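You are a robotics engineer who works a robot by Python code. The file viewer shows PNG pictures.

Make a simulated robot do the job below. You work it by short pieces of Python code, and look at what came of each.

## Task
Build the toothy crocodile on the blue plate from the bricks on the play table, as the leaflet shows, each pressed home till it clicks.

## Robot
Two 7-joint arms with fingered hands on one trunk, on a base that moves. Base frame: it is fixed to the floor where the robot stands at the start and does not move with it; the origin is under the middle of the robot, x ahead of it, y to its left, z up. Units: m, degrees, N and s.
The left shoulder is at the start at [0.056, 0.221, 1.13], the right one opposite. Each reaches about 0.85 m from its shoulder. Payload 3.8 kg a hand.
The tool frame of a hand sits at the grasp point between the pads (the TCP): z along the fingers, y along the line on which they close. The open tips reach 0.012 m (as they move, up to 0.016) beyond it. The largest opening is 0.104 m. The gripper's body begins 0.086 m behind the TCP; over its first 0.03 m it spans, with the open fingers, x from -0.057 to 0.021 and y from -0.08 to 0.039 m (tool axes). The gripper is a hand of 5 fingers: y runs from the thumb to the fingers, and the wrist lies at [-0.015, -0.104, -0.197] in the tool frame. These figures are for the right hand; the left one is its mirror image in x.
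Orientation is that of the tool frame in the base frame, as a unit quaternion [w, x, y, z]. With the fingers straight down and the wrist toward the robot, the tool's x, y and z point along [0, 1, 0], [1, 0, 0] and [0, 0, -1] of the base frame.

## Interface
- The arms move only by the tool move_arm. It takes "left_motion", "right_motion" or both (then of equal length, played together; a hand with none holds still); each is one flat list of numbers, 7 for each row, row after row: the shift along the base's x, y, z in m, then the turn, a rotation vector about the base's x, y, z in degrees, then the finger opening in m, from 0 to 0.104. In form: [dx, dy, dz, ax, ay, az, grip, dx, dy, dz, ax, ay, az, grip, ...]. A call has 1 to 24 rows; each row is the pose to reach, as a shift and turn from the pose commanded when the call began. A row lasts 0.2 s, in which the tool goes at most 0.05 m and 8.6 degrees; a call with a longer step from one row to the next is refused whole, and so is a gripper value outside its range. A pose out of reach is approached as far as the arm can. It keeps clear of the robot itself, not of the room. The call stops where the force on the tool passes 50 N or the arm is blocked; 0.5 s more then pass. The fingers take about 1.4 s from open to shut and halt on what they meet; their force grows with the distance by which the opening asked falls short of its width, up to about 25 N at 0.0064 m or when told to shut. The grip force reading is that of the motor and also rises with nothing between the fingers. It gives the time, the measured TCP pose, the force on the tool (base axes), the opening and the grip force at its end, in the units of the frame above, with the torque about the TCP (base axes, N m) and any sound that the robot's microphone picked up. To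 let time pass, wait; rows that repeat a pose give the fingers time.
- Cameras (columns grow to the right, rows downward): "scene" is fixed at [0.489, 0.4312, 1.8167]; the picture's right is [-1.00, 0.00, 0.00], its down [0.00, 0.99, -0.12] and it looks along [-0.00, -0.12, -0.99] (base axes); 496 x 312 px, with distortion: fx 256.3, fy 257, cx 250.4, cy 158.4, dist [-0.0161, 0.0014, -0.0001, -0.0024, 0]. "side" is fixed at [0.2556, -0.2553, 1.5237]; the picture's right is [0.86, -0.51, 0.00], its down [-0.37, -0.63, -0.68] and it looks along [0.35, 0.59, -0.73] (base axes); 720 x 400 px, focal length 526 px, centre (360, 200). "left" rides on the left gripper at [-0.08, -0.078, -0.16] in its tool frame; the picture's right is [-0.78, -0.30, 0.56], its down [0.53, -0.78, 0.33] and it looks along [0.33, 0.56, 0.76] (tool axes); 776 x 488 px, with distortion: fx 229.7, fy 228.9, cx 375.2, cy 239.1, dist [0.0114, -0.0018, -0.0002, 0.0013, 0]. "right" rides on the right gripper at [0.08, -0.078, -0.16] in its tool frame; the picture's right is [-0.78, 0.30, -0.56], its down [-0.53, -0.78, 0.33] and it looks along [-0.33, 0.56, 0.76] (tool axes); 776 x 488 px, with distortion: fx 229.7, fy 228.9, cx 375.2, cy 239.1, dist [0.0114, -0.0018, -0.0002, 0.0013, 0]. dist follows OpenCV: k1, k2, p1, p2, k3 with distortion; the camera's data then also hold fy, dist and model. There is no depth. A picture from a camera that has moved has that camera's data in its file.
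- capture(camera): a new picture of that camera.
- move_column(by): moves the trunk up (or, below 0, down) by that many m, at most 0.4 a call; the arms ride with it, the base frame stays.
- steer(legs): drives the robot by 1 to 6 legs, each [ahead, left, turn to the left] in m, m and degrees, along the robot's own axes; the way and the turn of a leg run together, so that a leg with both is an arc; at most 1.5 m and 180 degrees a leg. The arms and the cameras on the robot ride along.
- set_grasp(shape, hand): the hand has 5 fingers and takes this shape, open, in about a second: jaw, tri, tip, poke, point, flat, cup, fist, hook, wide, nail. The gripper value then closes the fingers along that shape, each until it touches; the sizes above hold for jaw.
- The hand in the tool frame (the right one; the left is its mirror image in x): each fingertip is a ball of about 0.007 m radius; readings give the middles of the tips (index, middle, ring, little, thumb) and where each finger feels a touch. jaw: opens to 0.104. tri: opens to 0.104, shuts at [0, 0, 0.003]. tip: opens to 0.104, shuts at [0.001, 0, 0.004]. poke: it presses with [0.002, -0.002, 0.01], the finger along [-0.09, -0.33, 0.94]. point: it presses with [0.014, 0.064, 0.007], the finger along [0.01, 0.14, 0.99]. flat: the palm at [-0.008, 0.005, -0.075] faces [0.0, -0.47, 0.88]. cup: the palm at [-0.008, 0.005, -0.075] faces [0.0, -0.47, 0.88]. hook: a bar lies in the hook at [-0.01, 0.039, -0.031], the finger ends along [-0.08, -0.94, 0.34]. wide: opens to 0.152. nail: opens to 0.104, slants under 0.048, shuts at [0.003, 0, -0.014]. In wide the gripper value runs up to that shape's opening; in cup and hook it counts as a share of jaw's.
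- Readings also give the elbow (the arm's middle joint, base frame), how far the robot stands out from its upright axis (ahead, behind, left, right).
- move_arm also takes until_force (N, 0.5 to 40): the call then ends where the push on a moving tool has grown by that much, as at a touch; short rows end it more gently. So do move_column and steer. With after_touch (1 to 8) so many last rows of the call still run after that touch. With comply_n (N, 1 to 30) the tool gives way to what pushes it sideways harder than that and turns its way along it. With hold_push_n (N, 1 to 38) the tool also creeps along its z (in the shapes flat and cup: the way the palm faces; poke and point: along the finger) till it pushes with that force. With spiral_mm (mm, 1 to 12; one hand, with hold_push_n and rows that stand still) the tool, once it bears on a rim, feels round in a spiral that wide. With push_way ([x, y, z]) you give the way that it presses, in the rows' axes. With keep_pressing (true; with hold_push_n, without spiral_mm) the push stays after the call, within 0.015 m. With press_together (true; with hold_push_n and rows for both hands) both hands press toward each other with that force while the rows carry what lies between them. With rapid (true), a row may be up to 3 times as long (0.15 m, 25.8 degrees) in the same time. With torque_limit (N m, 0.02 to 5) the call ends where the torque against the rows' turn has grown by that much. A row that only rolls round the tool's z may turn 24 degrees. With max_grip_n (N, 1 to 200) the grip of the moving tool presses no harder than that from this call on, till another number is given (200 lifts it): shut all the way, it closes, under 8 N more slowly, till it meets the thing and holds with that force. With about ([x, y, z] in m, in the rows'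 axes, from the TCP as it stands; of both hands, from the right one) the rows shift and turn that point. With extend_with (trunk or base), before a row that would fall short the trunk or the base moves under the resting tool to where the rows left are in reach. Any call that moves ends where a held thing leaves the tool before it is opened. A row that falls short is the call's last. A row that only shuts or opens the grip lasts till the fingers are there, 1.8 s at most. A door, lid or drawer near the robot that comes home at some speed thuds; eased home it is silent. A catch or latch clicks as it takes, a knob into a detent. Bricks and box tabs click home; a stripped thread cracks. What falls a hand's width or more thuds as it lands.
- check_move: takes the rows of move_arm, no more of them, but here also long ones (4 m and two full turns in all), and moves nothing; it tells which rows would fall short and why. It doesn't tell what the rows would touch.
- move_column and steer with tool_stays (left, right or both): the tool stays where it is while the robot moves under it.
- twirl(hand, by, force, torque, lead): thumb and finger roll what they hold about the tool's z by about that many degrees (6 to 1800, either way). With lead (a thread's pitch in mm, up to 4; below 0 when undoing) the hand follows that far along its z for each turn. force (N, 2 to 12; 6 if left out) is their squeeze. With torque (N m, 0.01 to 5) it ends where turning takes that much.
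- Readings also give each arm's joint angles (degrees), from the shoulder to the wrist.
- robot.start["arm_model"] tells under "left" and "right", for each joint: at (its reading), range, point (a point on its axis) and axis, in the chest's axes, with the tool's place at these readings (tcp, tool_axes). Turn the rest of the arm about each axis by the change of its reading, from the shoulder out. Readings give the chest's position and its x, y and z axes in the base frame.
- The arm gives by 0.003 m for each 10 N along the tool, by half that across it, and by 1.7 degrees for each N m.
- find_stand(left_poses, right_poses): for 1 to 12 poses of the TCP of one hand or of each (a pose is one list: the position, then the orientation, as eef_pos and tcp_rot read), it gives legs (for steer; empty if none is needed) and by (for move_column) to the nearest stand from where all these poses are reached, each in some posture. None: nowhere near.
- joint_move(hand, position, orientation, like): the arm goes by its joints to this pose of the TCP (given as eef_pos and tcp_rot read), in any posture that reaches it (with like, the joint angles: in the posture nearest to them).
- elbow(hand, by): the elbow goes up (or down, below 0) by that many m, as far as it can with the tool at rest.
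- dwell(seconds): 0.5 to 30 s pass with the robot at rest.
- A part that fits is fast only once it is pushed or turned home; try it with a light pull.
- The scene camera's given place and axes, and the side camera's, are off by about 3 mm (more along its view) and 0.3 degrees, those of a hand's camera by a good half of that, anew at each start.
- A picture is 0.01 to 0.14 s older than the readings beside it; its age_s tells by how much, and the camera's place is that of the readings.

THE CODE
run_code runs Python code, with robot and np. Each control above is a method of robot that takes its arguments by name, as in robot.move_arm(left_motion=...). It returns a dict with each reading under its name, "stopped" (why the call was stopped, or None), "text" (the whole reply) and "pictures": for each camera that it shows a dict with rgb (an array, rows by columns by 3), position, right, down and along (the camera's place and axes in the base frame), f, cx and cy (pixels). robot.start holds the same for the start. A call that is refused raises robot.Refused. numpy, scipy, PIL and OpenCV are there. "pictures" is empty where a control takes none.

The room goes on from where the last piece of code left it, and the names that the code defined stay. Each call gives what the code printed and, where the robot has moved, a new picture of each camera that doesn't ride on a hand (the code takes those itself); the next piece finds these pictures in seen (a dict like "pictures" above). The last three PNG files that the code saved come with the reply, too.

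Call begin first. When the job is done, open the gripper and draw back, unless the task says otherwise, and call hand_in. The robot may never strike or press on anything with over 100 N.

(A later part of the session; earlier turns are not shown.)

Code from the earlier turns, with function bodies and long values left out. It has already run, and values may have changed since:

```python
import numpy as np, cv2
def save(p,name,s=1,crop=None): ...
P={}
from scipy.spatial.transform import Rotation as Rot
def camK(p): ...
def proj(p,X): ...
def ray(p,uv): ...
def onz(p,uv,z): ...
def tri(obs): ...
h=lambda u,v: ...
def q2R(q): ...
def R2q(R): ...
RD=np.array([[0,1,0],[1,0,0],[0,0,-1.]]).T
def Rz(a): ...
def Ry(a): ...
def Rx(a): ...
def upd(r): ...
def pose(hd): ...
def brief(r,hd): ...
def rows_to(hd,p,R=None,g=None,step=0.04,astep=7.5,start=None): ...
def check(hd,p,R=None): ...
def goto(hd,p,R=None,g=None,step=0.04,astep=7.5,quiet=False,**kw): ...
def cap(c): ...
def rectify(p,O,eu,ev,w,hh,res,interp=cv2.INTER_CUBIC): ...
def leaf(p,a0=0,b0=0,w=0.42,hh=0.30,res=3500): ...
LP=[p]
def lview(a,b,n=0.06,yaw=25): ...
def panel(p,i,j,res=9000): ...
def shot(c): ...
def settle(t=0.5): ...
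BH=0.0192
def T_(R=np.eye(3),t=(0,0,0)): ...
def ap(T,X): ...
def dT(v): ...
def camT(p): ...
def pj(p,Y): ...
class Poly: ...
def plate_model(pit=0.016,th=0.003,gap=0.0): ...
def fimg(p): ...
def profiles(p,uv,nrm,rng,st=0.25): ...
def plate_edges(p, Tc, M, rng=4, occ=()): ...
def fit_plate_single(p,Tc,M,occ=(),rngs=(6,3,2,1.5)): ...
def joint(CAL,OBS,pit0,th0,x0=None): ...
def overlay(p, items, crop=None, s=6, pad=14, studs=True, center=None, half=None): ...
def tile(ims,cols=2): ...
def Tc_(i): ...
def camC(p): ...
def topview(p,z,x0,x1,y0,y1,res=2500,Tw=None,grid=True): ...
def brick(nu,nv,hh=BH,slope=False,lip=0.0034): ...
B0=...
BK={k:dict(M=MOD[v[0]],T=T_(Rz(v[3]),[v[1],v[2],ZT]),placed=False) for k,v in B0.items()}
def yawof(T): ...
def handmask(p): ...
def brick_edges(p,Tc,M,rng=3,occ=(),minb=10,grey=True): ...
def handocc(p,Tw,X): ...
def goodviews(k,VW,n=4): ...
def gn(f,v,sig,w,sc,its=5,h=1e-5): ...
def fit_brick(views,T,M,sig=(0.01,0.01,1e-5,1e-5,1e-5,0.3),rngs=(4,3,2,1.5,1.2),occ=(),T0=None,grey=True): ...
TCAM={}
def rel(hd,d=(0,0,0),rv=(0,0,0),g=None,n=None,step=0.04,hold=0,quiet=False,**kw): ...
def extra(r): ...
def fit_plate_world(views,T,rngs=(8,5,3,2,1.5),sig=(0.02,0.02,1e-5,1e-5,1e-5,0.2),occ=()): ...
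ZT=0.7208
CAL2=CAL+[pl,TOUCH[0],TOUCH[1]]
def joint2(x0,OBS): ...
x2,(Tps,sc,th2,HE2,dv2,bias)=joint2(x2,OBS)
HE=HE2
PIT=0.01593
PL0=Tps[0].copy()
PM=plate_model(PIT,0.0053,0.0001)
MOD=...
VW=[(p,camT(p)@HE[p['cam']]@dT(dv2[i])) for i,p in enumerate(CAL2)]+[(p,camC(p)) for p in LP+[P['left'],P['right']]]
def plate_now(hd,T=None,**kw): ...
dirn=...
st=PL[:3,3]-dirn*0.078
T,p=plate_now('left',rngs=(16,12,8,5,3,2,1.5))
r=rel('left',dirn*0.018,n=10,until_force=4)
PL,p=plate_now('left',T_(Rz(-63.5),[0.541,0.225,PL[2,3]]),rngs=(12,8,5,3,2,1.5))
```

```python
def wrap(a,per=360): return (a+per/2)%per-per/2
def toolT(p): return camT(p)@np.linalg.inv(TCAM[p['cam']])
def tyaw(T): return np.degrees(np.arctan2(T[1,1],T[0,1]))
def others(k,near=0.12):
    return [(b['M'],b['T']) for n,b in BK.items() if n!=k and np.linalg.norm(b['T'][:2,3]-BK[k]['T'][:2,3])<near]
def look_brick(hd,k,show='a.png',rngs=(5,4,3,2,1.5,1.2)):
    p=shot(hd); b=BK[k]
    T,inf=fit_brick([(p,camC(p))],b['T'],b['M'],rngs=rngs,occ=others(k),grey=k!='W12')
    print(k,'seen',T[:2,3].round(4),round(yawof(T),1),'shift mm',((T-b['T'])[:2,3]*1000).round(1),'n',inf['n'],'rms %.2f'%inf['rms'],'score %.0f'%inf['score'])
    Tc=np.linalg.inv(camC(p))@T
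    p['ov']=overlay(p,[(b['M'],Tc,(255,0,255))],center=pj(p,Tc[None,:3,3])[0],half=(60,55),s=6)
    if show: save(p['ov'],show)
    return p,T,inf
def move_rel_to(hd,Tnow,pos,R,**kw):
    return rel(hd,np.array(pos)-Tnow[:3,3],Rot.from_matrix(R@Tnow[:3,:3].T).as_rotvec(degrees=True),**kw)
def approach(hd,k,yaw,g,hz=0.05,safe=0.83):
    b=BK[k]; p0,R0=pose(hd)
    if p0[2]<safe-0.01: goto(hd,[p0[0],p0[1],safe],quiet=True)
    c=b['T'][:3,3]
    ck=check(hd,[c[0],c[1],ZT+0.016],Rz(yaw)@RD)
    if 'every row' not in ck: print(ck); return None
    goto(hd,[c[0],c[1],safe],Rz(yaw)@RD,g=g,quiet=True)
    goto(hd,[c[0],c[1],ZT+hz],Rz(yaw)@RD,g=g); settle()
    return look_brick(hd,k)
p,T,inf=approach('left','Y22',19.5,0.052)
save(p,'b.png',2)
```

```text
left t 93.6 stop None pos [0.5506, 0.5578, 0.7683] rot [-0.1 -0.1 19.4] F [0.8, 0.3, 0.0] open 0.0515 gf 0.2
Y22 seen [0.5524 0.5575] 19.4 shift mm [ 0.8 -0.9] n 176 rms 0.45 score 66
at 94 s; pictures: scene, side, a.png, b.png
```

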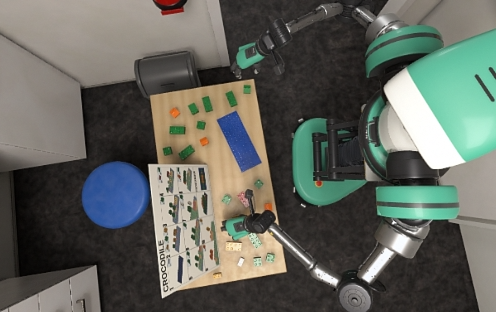

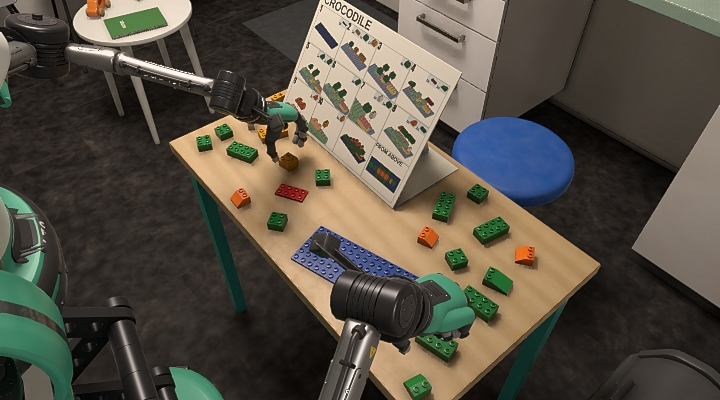

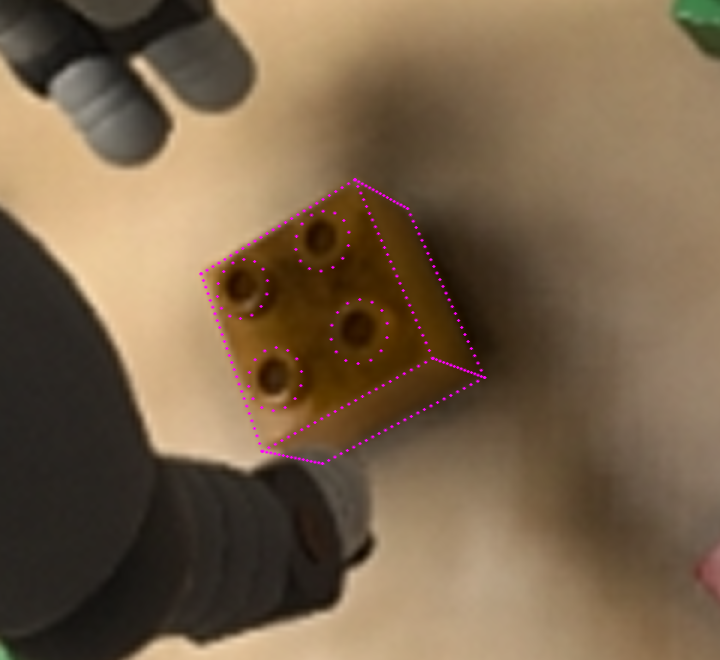

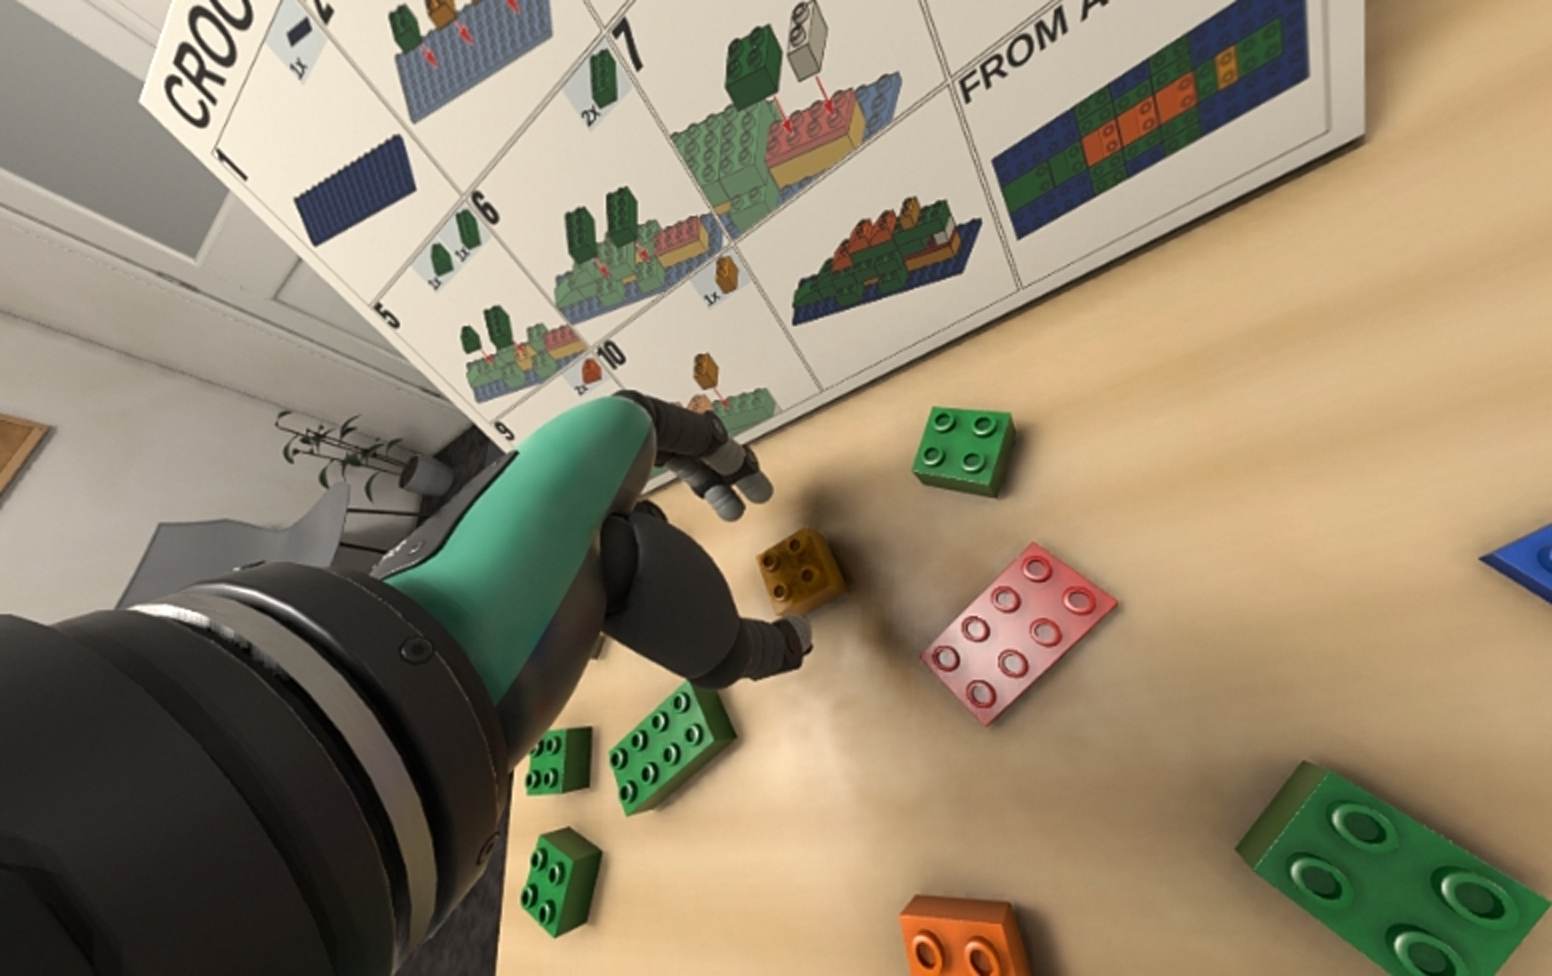

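```python
def descend(hd,k,p,T,yaw,zg=0.017,off=(0,0),force=4):
    Tt=toolT(p); y=yawof(T); y=y+90*np.round((yaw-y)/90)
    R=Rz(y)@RD
    tgt=T[:3,3]+R@np.array([off[0],off[1],0]); tgt[2]=ZT+zg
    move_rel_to(hd,Tt,[tgt[0],tgt[1],Tt[2,3]-0.004],R,quiet=True,hold=1)
    r=rel(hd,(0,0,tgt[2]-Tt[2,3]+0.004),step=0.008,until_force=force)
    return r
def close(hd,g=0.0,**kw):
    r=rel(hd,g=g,n=1,hold=2,**kw); print('tips',np.array(r[hd+'_fingertips'])[[0,1,4]].tolist(),'touch',r.get(hd+'_touch')); return r
def inhand(hd,k,Tg,sig=(0.002,0.002,0.0007,0.03,0.03,0.06),show='a.png',rngs=(4,3,2,1.5,1.2),p=None):
    # Tg: brick in tool frame
    p=p or shot(hd); Tcam=TCAM[hd]@HE[hd]; M=BK[k]['M']
    T,inf=fit_brick([(p,Tcam)],Tg,M,sig=sig,rngs=rngs,grey=k!='W12')
    D=RD@T[:3,:3]
    print('in hand',(T[:3,3]*1000).round(1),'tilt',np.degrees([D[0,2],D[1,2]]).round(1),'yaw %.1f'%np.degrees(np.arctan2(D[1,0],D[0,0])),'n',inf['n'],'rms %.2f'%inf['rms'],'sd',(inf['sd'][:3]*1000).round(2),np.degrees(inf['sd'][3:]).round(1))
    Tc=np.linalg.inv(Tcam)@T
    c=pj(p,Tc[None,:3,3])[0]
    p['ov']=np.hstack([overlay(p,[(M,Tc,(255,0,255))],center=c,half=(50,50),s=7),overlay(p,[],center=c,half=(50,50),s=7)])
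    if show: save(p['ov'],show)
    return p,T,inf
BK['Y22']['T']=T
descend('left','Y22',p,T,19.5); settle()
p1,T1,inf=look_brick('left','Y22',show='b.png')
Tg0=np.linalg.inv(toolT(p1))@T1; print('before closing',Tg0[:3,3])
close('left')
p2,Tg1,inf=inhand('left','Y22',Tg0,show='c.png')
rel('left',(0,0,0.04),step=0.01); settle()
p3,Tg2,inf=inhand('left','Y22',Tg1,show='a.png')
```

```text
left t 96.0 stop None pos [0.5524, 0.5599, 0.7386] rot [-0.2 -0.2 19.4] F [-0.2, -0.3, 0.3] open 0.0515 gf 0.0
Y22 seen [0.5514 0.5588] 19.5 shift mm [-1.   1.3] n 163 rms 0.39 score 84
before closing [-8.44270057e-05 -1.75995227e-03  1.98147224e-02]
left t 98.4 stop None pos [0.5524, 0.56, 0.7387] rot [ 0.1 -0.4 19.5] F [0.0, -0.3, 1.0] open 0.0237 gf 25.3
tips [[-0.009, 0.0189, 0.0048], [0.0089, 0.019, 0.0034], [0.0002, -0.0214, 0.0029]] touch [[-0.0092, 0.0149, 0.0039], [0.0092, 0.0152, 0.0038], None, None, [0.0003, -0.0173, 0.0029]]
in hand [-0.2 -1.  20.2] tilt [1.1 0.4] yaw 1.2 n 128 rms 0.26 sd [0.48 0.39 0.6 ] [0.8 1.1 0.6]
left t 99.7 stop None pos [0.5506, 0.5574, 0.7808] rot [ 0.1  0.1 19.4] F [-0.1, -0.8, 0.0] open 0.0227 gf 24.9
in hand [ 0.1 -0.7 20.7] tilt [1.6 0.2] yaw 1.4 n 124 rms 0.20 sd [0.45 0.34 0.57] [0.6 0.8 0.6]
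at 100 s; pictures: scene, side, b.png, c.png, a.png
```

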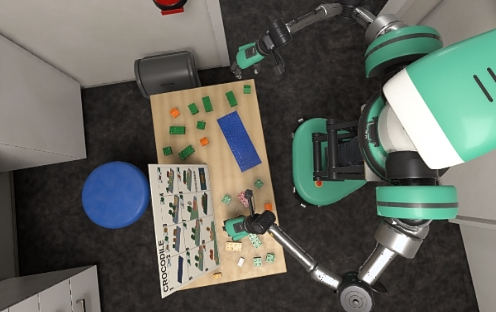

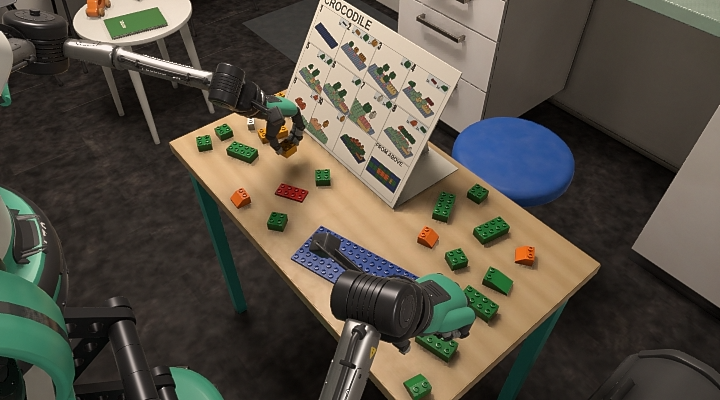

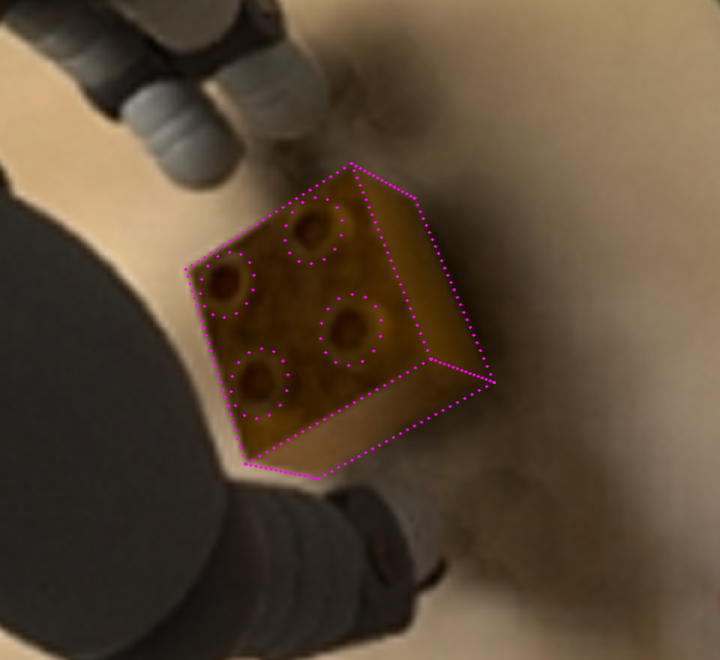

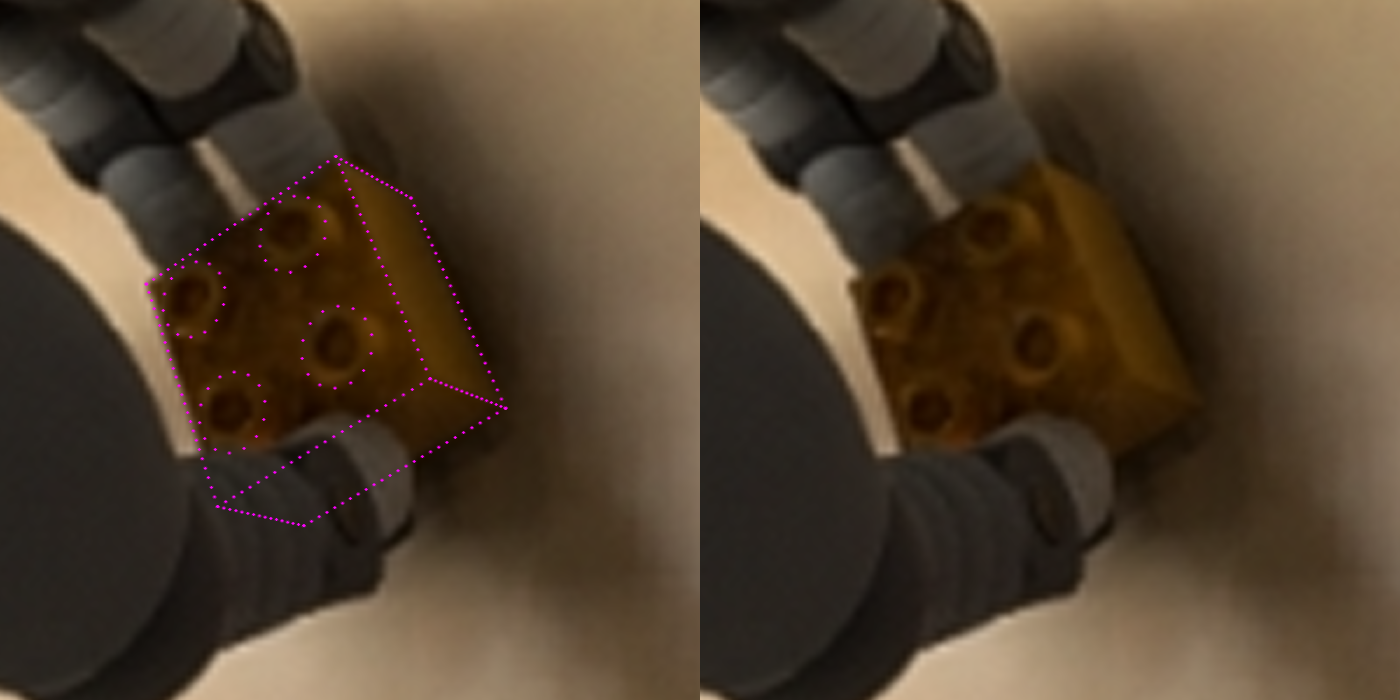

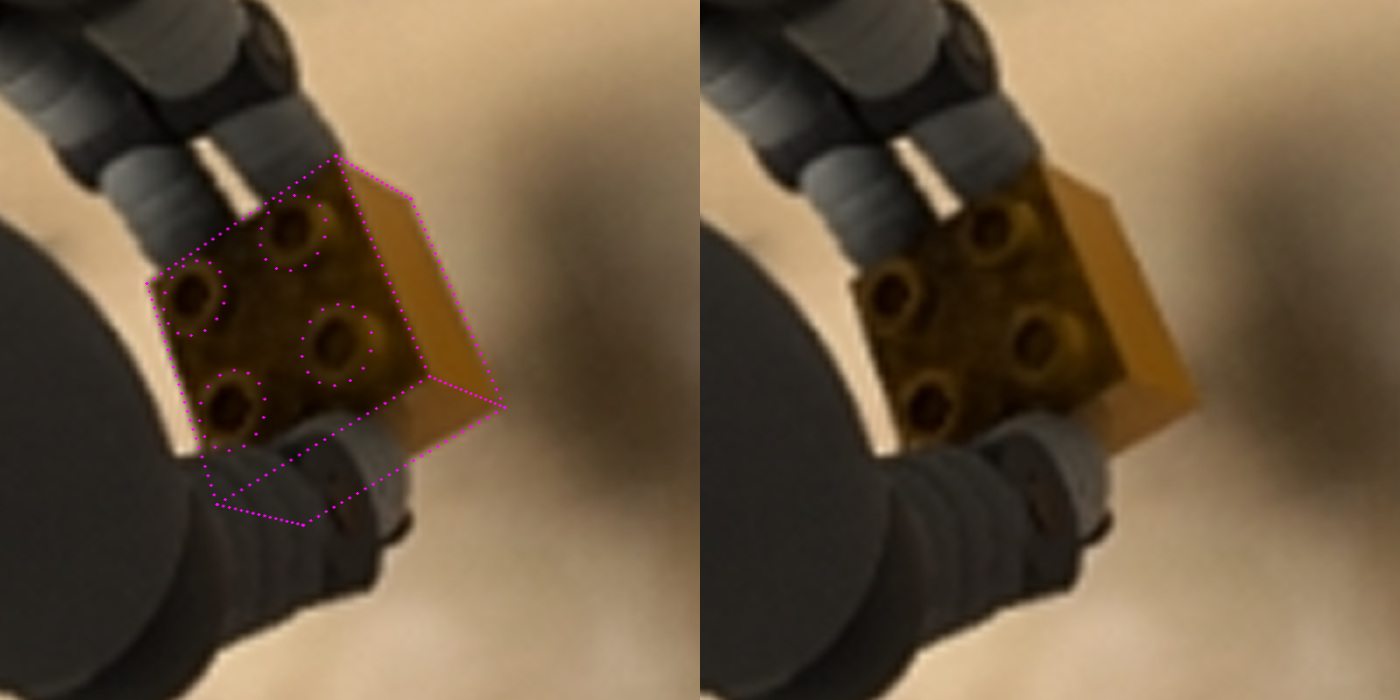

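```python
PH=BH/3
def site(U,V,zp,yaw=0): return T_(Rz(yaw),[U*PIT,V*PIT,zp*PH])
PLACED={}
def placed_models(): return [(BK[k]['M'],T) for k,T in PLACED.items()]
def plate_in_pic(p,extra_occ=(),rngs=(5,3,2,1.5),Tinit=None):
    # plate pose in this picture's world frame (z and tilt only lightly held)
    T,n,e=fit_plate_world([(p,camC(p))],PL if Tinit is None else Tinit,rngs=rngs,sig=(0.02,0.02,0.0009,0.003,0.003,0.2),occ=placed_models()+list(extra_occ))
    return T,n,e
H={}
def best_sym(Tb,Tgt,M):
    syms=[0] if M.slope else ([0,90,180,270] if M.nu==M.nv else [0,180])
    return min([Tgt@T_(Rz(a)) for a in syms],key=lambda T:abs(wrap(yawof(T)-yawof(Tb))))
def measure(hd,show='a.png',sig=(0.002,0.002,0.0007,0.03,0.03,0.06),rngs=(5,3,2,1.5),refit=True):
    global PL
    h=H[hd]; k=h['k']; M=BK[k]['M']; p=shot(hd)
    if refit:
        Tg,inf=fit_brick([(p,TCAM[hd]@HE[hd])],h['Tg'],M,sig=sig,rngs=(2,1.5,1.2),grey=k!='W12',T0=h['Tg0']); h['Tg']=Tg
    else: Tg=h['Tg']; inf=dict(n=0,rms=0)
    Tt=toolT(p); Tb=Tt@Tg
    Tp,n,e=plate_in_pic(p,[(M,np.linalg.inv(PL)@Tb)],rngs=rngs)
    moved=(Tp-PL)[:3,3]*1000
    Trel=np.linalg.inv(Tp)@Tb; Tgt=best_sym(Trel,h['site'],M)
    d=(Trel-Tgt)[:3,3]; rv=Rot.from_matrix(Trel[:3,:3]@Tgt[:3,:3].T).as_rotvec(degrees=True)
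    print('plate n',n,'rms %.2f'%e,'dev',moved.round(1),'yaw %.2f'%yawof(Tp),'| brick off UVW mm',(d*1000).round(2),'rot',rv.round(1),'| in hand',(Tg[:3,3]*1000).round(1),'n',inf['n'],'rms %.2f'%inf['rms'])
    Ci=np.linalg.inv(camC(p)); c=pj(p,(Ci@Tb)[None,:3,3])[0]
    items=[(M,Ci@Tb,(255,0,255)),(PM,Ci@Tp,(255,255,0))]+[(Mo,Ci@Tp@To,(0,255,255)) for Mo,To in placed_models()]
    p['ov']=np.hstack([overlay(p,items,center=c+[15,0],half=(65,65),s=6),overlay(p,[],center=c+[15,0],half=(65,65),s=6)])
    if show: save(p['ov'],show)
    PL=T_(Rz(yawof(Tp)),[Tp[0,3],Tp[1,3],PL[2,3]])
    h.update(p=p,Tp=Tp,Tb=Tb,Tt=Tt,Tgt=Tgt,d=d,rv=rv,pn=n,pe=e); return h
def correct(hd,dz,tilt=1.0,gain=1.0,**kw):
    # bring the brick to dz above its seat
    h=H[hd]; Tp=h['Tp']; Rw=Tp[:3,:3]
    rv=-(Rw@(h['rv']*np.array([tilt,tilt,1])))
    Rm=Rot.from_rotvec(rv,degrees=True).as_matrix()
    db=Rw@(np.array([0,0,dz])-h['d']*np.array([gain,gain,1]))
    arm=h['Tb'][:3,3]-h['Tt'][:3,3]
    return rel(hd,db-(Rm@arm-arm),rv,**kw)
def carry(hd,yaw_off=90,safe=0.83,dz=0.02):
    h=H[hd]; p0,R0=pose(hd); M=BK[h['k']]['M']
    if p0[2]<safe-0.01: goto(hd,[p0[0],p0[1],safe],quiet=True)
    R=Rz(yawof(PL)+yaw_off)@RD
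    Tb=T_(R)@h['Tg']; Tgt=best_sym(Tb,PL@h['site'],M)
    assert abs(wrap(yawof(Tb)-yawof(Tgt)))<15,(yawof(Tb),yawof(Tgt))
    R=Rz(wrap(yawof(Tgt)-yawof(Tb)))@R
    pos=Tgt[:3,3]-R@h['Tg'][:3,3]
    ck=check(hd,pos,R)
    if 'every row' not in ck: print(ck); return None
    goto(hd,[pos[0],pos[1],max(safe,pos[2]+0.05)],R,quiet=True)
    goto(hd,pos+[0,0,dz+0.015],R,step=0.02); settle(); return True
H['left']=dict(k='Y22',Tg=Tg2,Tg0=Tg0,site=site(0,0,0))
goto('right',[0.52,-0.10,0.92],Rz(10)@RD)
carry('left')
h=measure('left',show='b.png')
correct('left',0.010,tilt=0.5); settle()
h=measure('left')
```

```text
right t 101.4 stop None pos [0.5205, -0.0992, 0.9178] rot [-0.2  0.  10.1] F [-0.1, -0.1, -1.0] open 0.05 gf 0.0
left t 105.5 stop None pos [0.5416, 0.2286, 0.7835] rot [-0.5  0.2 24.3] F [-0.3, -0.1, -0.3] open 0.0226 gf 25.0
plate n 261 rms 0.13 dev [ 0.8 -1.7  1.1] yaw -64.17 | brick off UVW mm [-2.01  0.23 36.13] rot [-1.9 -0.9 -0.7] | in hand [-0.1 -1.1 20.2] n 116 rms 0.25
left t 106.7 stop None pos [0.542, 0.2257, 0.7561] rot [ 0.3 -0.3 25.3] F [-0.2, -0.4, -0.7] open 0.0226 gf 25.3
plate n 258 rms 0.10 dev [-1.  -0.1 -0.4] yaw -64.23 | brick off UVW mm [ 1.68 -0.17  9.58] rot [-0.8 -0.8 -0. ] | in hand [-0.3 -0.9 20.1] n 113 rms 0.15
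at 107 s; pictures: scene, side, b.png, a.png
```

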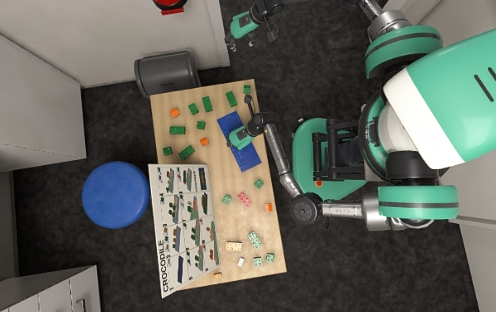

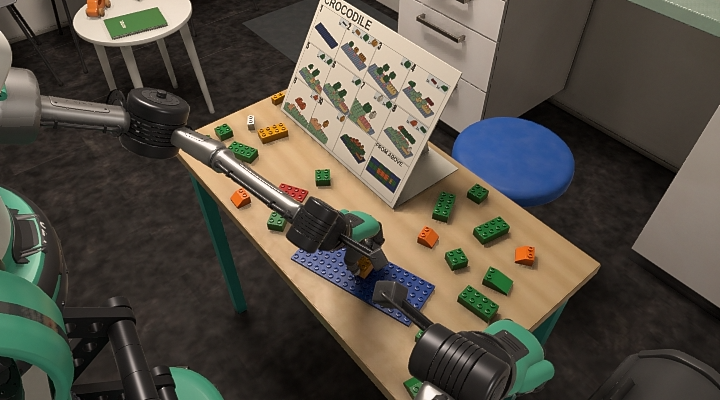

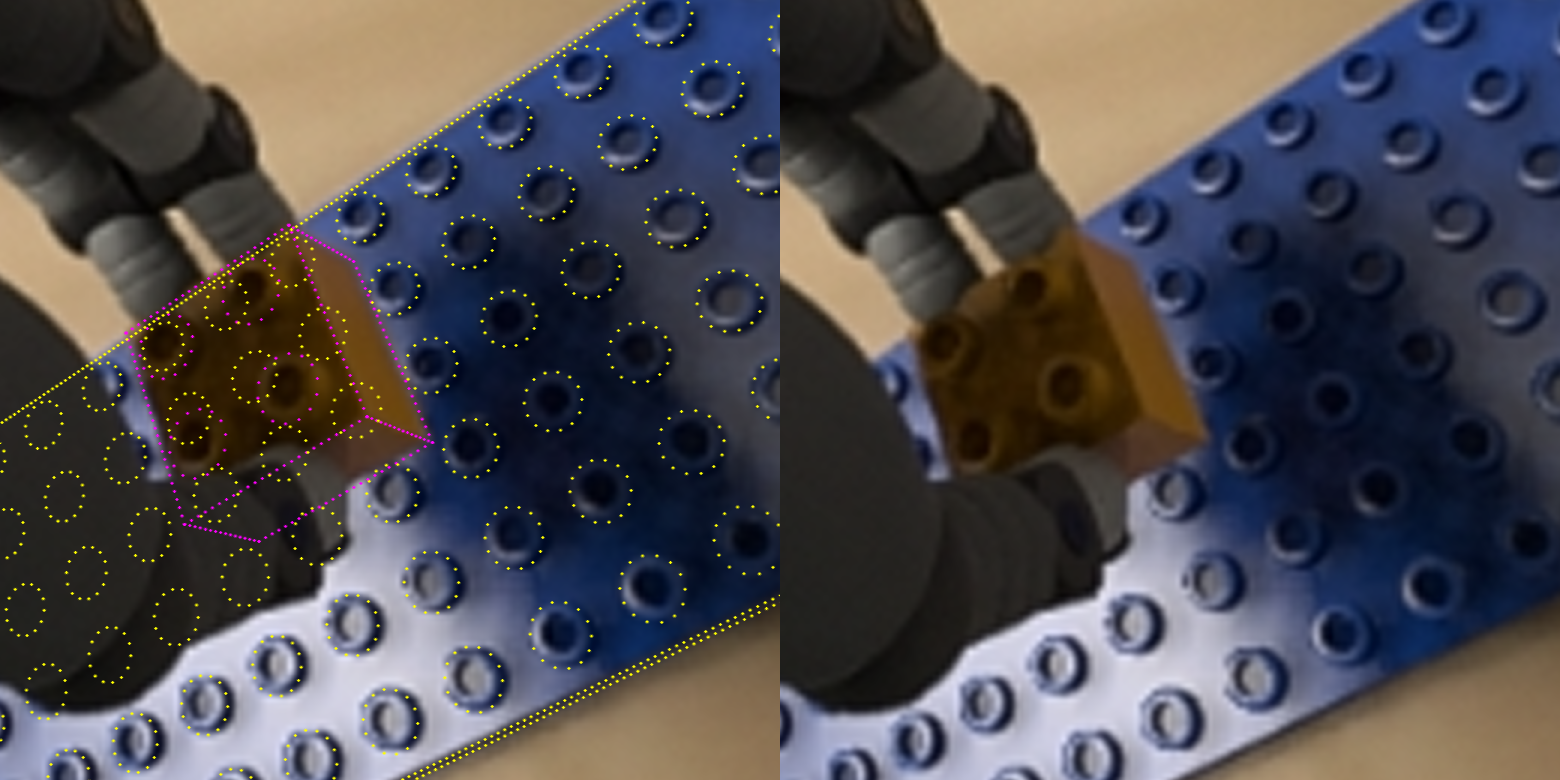

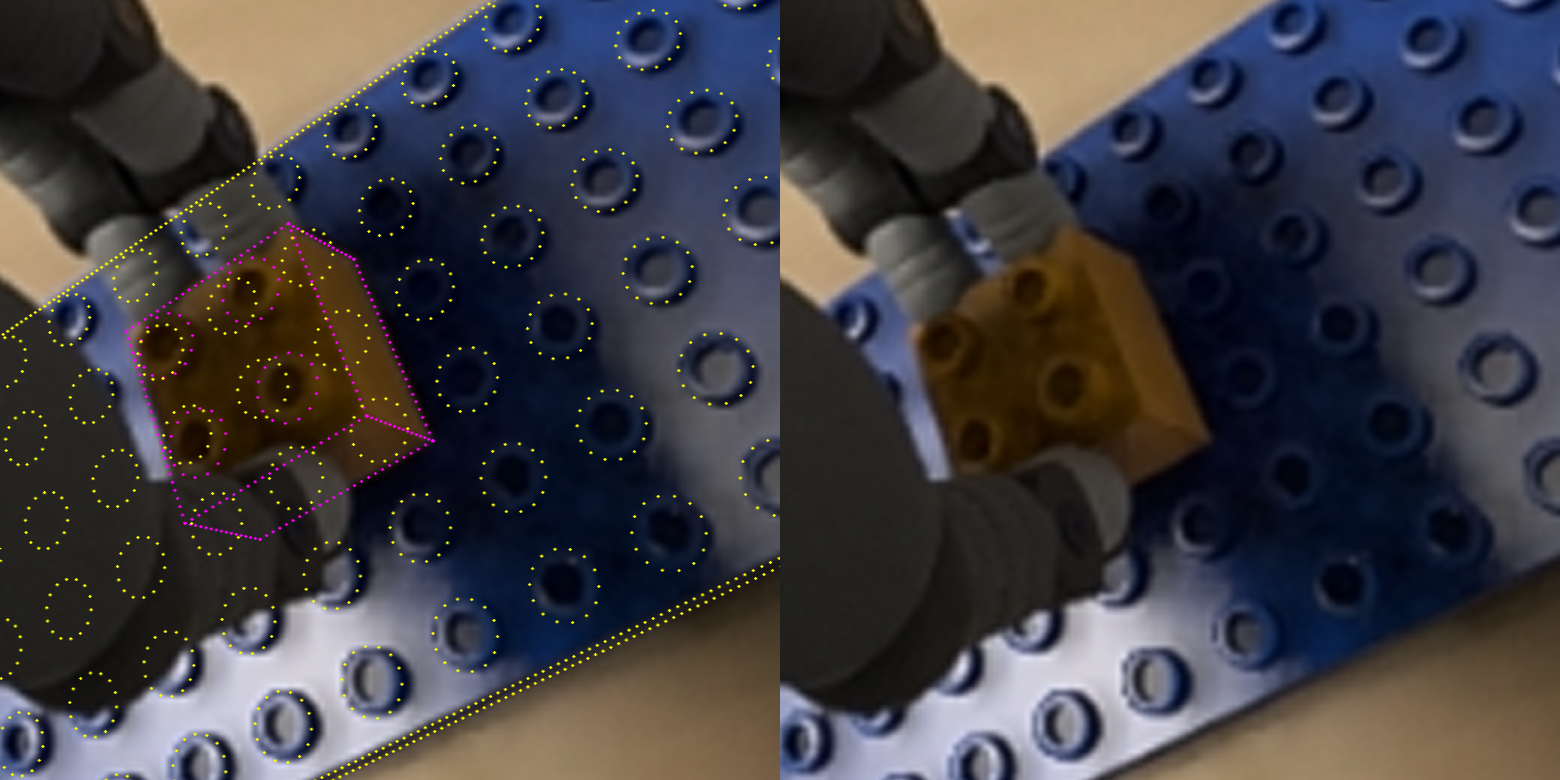

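```python
SH=0.0044
correct('left',0.008,tilt=0.5); settle()
h=measure('left',show=None)
correct('left',0.007,tilt=0.0); settle()
h=measure('left',show='b.png')
r=rel('left',(0,0,-0.008),n=8,until_force=3); print(extra(r)); settle()
h=measure('left')
```

```text
left t 107.6 stop None pos [0.5409, 0.2276, 0.7551] rot [ 0.7 -0.4 25.3] F [-0.1, -0.3, -0.6] open 0.0226 gf 24.8
plate n 262 rms 0.08 dev [-0.1  0.4 -0.4] yaw -64.19 | brick off UVW mm [-0.69  0.14  8.4 ] rot [-0.4 -0.3  0. ] | in hand [-0.3 -0.9 20. ] n 105 rms 0.12
left t 108.7 stop None pos [0.5429, 0.2267, 0.7531] rot [ 0.7 -0.4 25.3] F [-0.2, 0.4, -0.2] open 0.0228 gf 25.3
plate n 253 rms 0.09 dev [ 1.4 -0.6 -0.5] yaw -64.22 | brick off UVW mm [ 0.92 -0.33  6.86] rot [0.1 0.5 1.8] | in hand [-0.9 -1.  20. ] n 101 rms 0.14
left t 111.2 stop stopped in row 7 (left hand): the force on the tool changed by as much as was asked; the commanded pose now lies on the row's line, as far along as the tool got pos [0.5409, 0.2266, 0.7504] rot [ 0.7 -0.6 25.3] F [-0.7, -0.3, 1.4] open 0.0228 gf 25.3
{'left_touch': [[-0.0084, 0.0147, 0.0028], [0.0067, 0.0141, 0.0036], None, None, [-0.001, -0.0174, 0.0026]], "left joints allow a turn about the tool's z of": [150.0, -60.0], 'stopped in row 7 (left hand)': "the force on the tool changed by as much as was asked; the commanded pose now lies on the row's line, as far along as the tool got"}
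plate n 250 rms 0.09 dev [-0.2  1.2 -0. ] yaw -64.32 | brick off UVW mm [ 0.8  -1.71  3.3 ] rot [ 0.2 -0.  -0. ] | in hand [-1.1 -1.1 19.9] n 104 rms 0.13
at 112 s; pictures: scene, side, b.png, a.png
```

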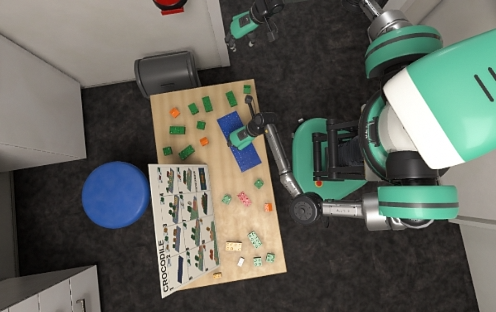

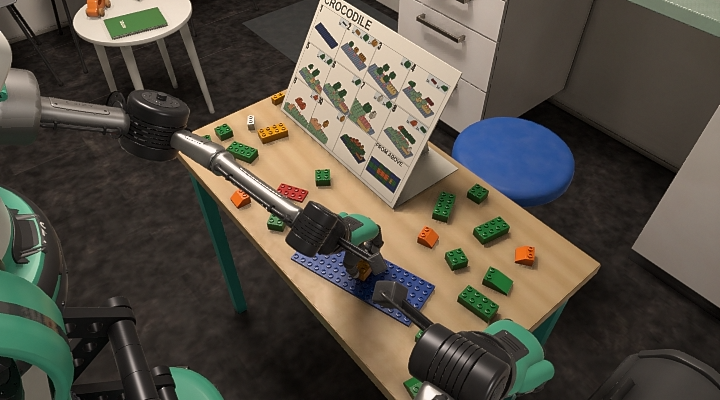

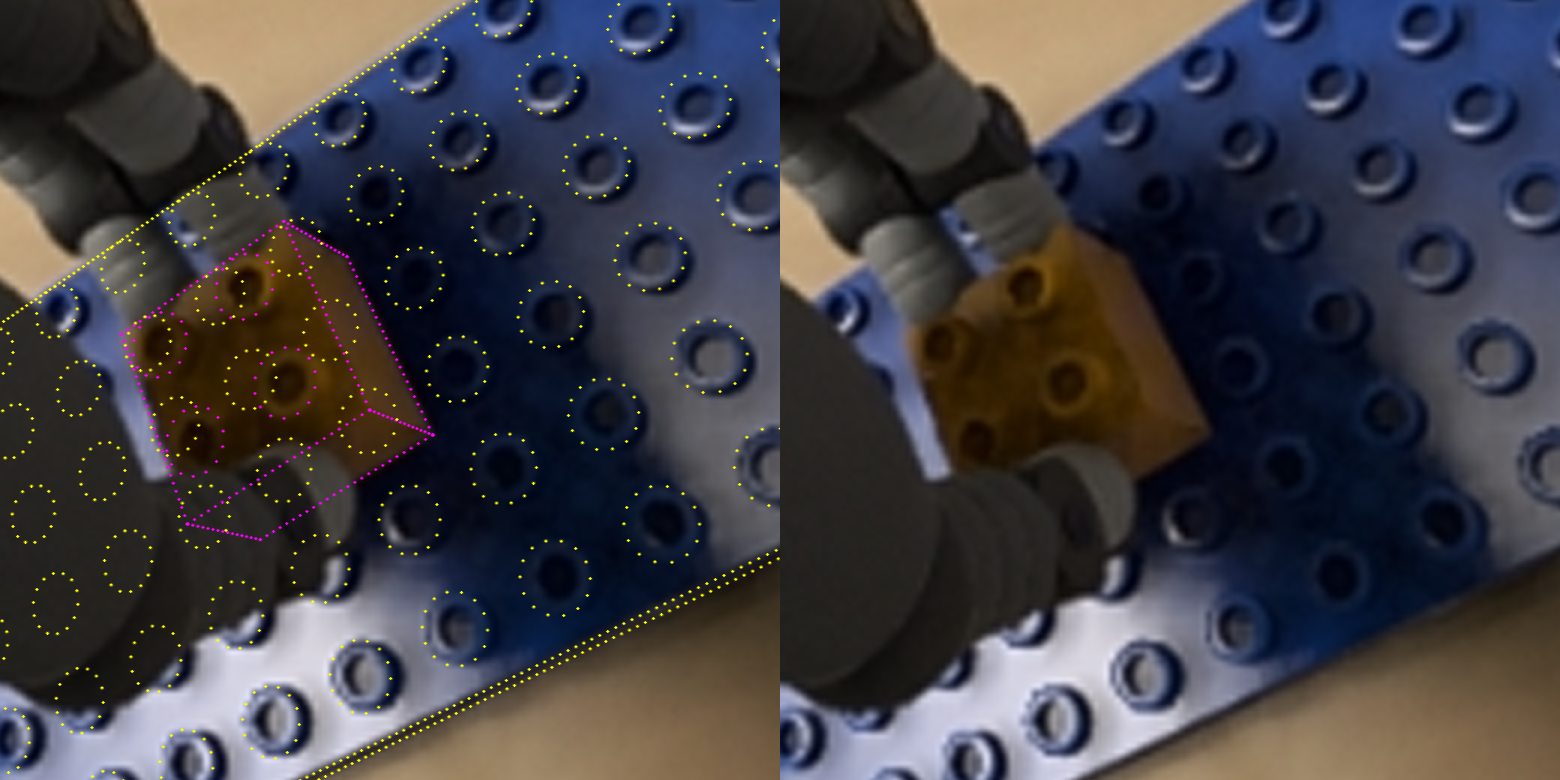

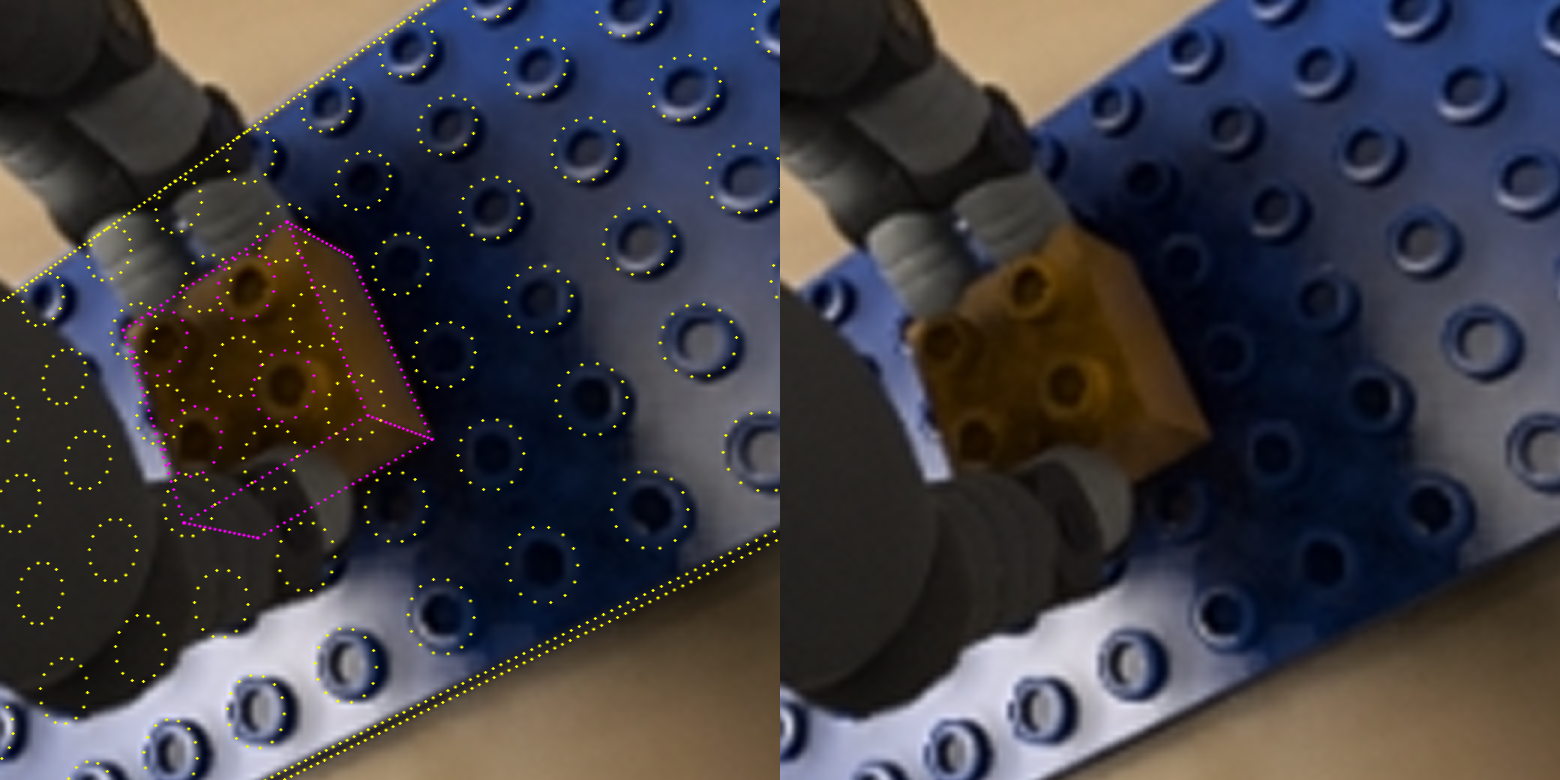

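```python
correct('left',0.0036,tilt=0.0); r=settle(); print(r['left_mean force'])
h=measure('left',show='b.png')
r=rel('left',(0,0,0),n=4,hold_push_n=20,spiral_mm=3); print(r['text'])
h=measure('left',sig=(0.002,0.002,0.003,0.03,0.03,0.06))
```

```text
left t 112.3 stop None pos [0.5425, 0.2275, 0.7495] rot [ 0.7 -0.4 25.2] F [0.3, -0.5, 0.0] open 0.0228 gf 24.9
[-0.21, -0.51, 0.21]
plate n 248 rms 0.09 dev [-0.7 -1.4 -0.1] yaw -64.27 | brick off UVW mm [-0.25  0.65  2.68] rot [ 0.  -0.3 -0.1] | in hand [-1.1 -1.1 20. ] n 95 rms 0.13
left t 129.7 stop None pos [0.5417, 0.2295, 0.7477] rot [ 0.8 -0.3 25.2] F [-1.1, -0.5, 1.9] open 0.0232 gf 25.3
clock: 129.7
left_eef_pos: [0.5417, 0.2295, 0.7477]
left_tcp_rot: [-0.003, 0.536, 0.844, 0.007]
left_contact_force: [-1.1, -0.5, 1.9]
left_mean force: [-0.18, 0.14, 4.25]
left_moment: [0.01, 0.02, 0.04]
left_opening: 0.0232
left_grasp_force: 25.3
left_shape: tri
left_fingertips: [[-0.009, 0.0195, 0.003], [0.0089, 0.0183, 0.0041], [0.0247, -0.0037, -0.066], [0.036, -0.005, -0.071], [0.0017, -0.0221, 0.0038]]
left_touch: [[-0.0097, 0.0139, 0.0023], [0.0092, 0.0136, 0.0037], -, -, [0.0002, -0.0172, 0.0038]]
left_joint angles: [65.5, 7.7, -80.1, 79.7, 18.9, -92.1, 94.5]
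left_elbow: [0.3033, 0.4926, 0.9726]
right_eef_pos: [0.5207, -0.0991, 0.9185]
right_tcp_rot: [0.001, 0.642, 0.767, -0.001]
right_contact_force: [0.3, 0.7, 0.2]
right_mean force: [0.04, -0.04, -0.01]
right_moment: [0.04, 0.0, -0.01]
right_opening: 0.05
right_grasp_force: 0.1
right_shape: tri
right_fingertips: [[0.0084, 0.031, 0.004], [-0.0071, 0.032, 0.0034], [-0.0256, -0.0066, -0.0559], [-0.0361, -0.0075, -0.0616], [0.0004, -0.0332, 0.0027]]
right_joint angles: [25.9, 66.6, -6.5, 110.4, 64.3, -71.7, 12.2]
right_elbow: [0.1202, -0.2255, 1.0231]
left joints allow a turn about the tool's z of: [150.0, -60.0]
the left tool went since the first touch: [-0.0001, 0.0009, -0.0004]
trunk travel left (down, up): [-0.209, 0.247]
robot x, y, heading: [-0.0002, 0.2656, 0.0]
stands out: [0.593, 0.316, 0.335, 0.563]
chest position: [0.0171, 0.2605, 1.1348]
chest axes: [[0.987, 0.0, -0.1606], [0.0001, 1.0, 0.0002], [0.1606, -0.0002, 0.987]]
plate n 245 rms 0.08 dev [-0.7  3.5 -0.2] yaw -64.65 | brick off UVW mm [-0.24  0.66  1.49] rot [ 0.2  0.3 -0.2] | in hand [ 0.2 -1.1 19.7] n 105 rms 0.12
at 130 s; pictures: scene, side, b.png, a.png
```

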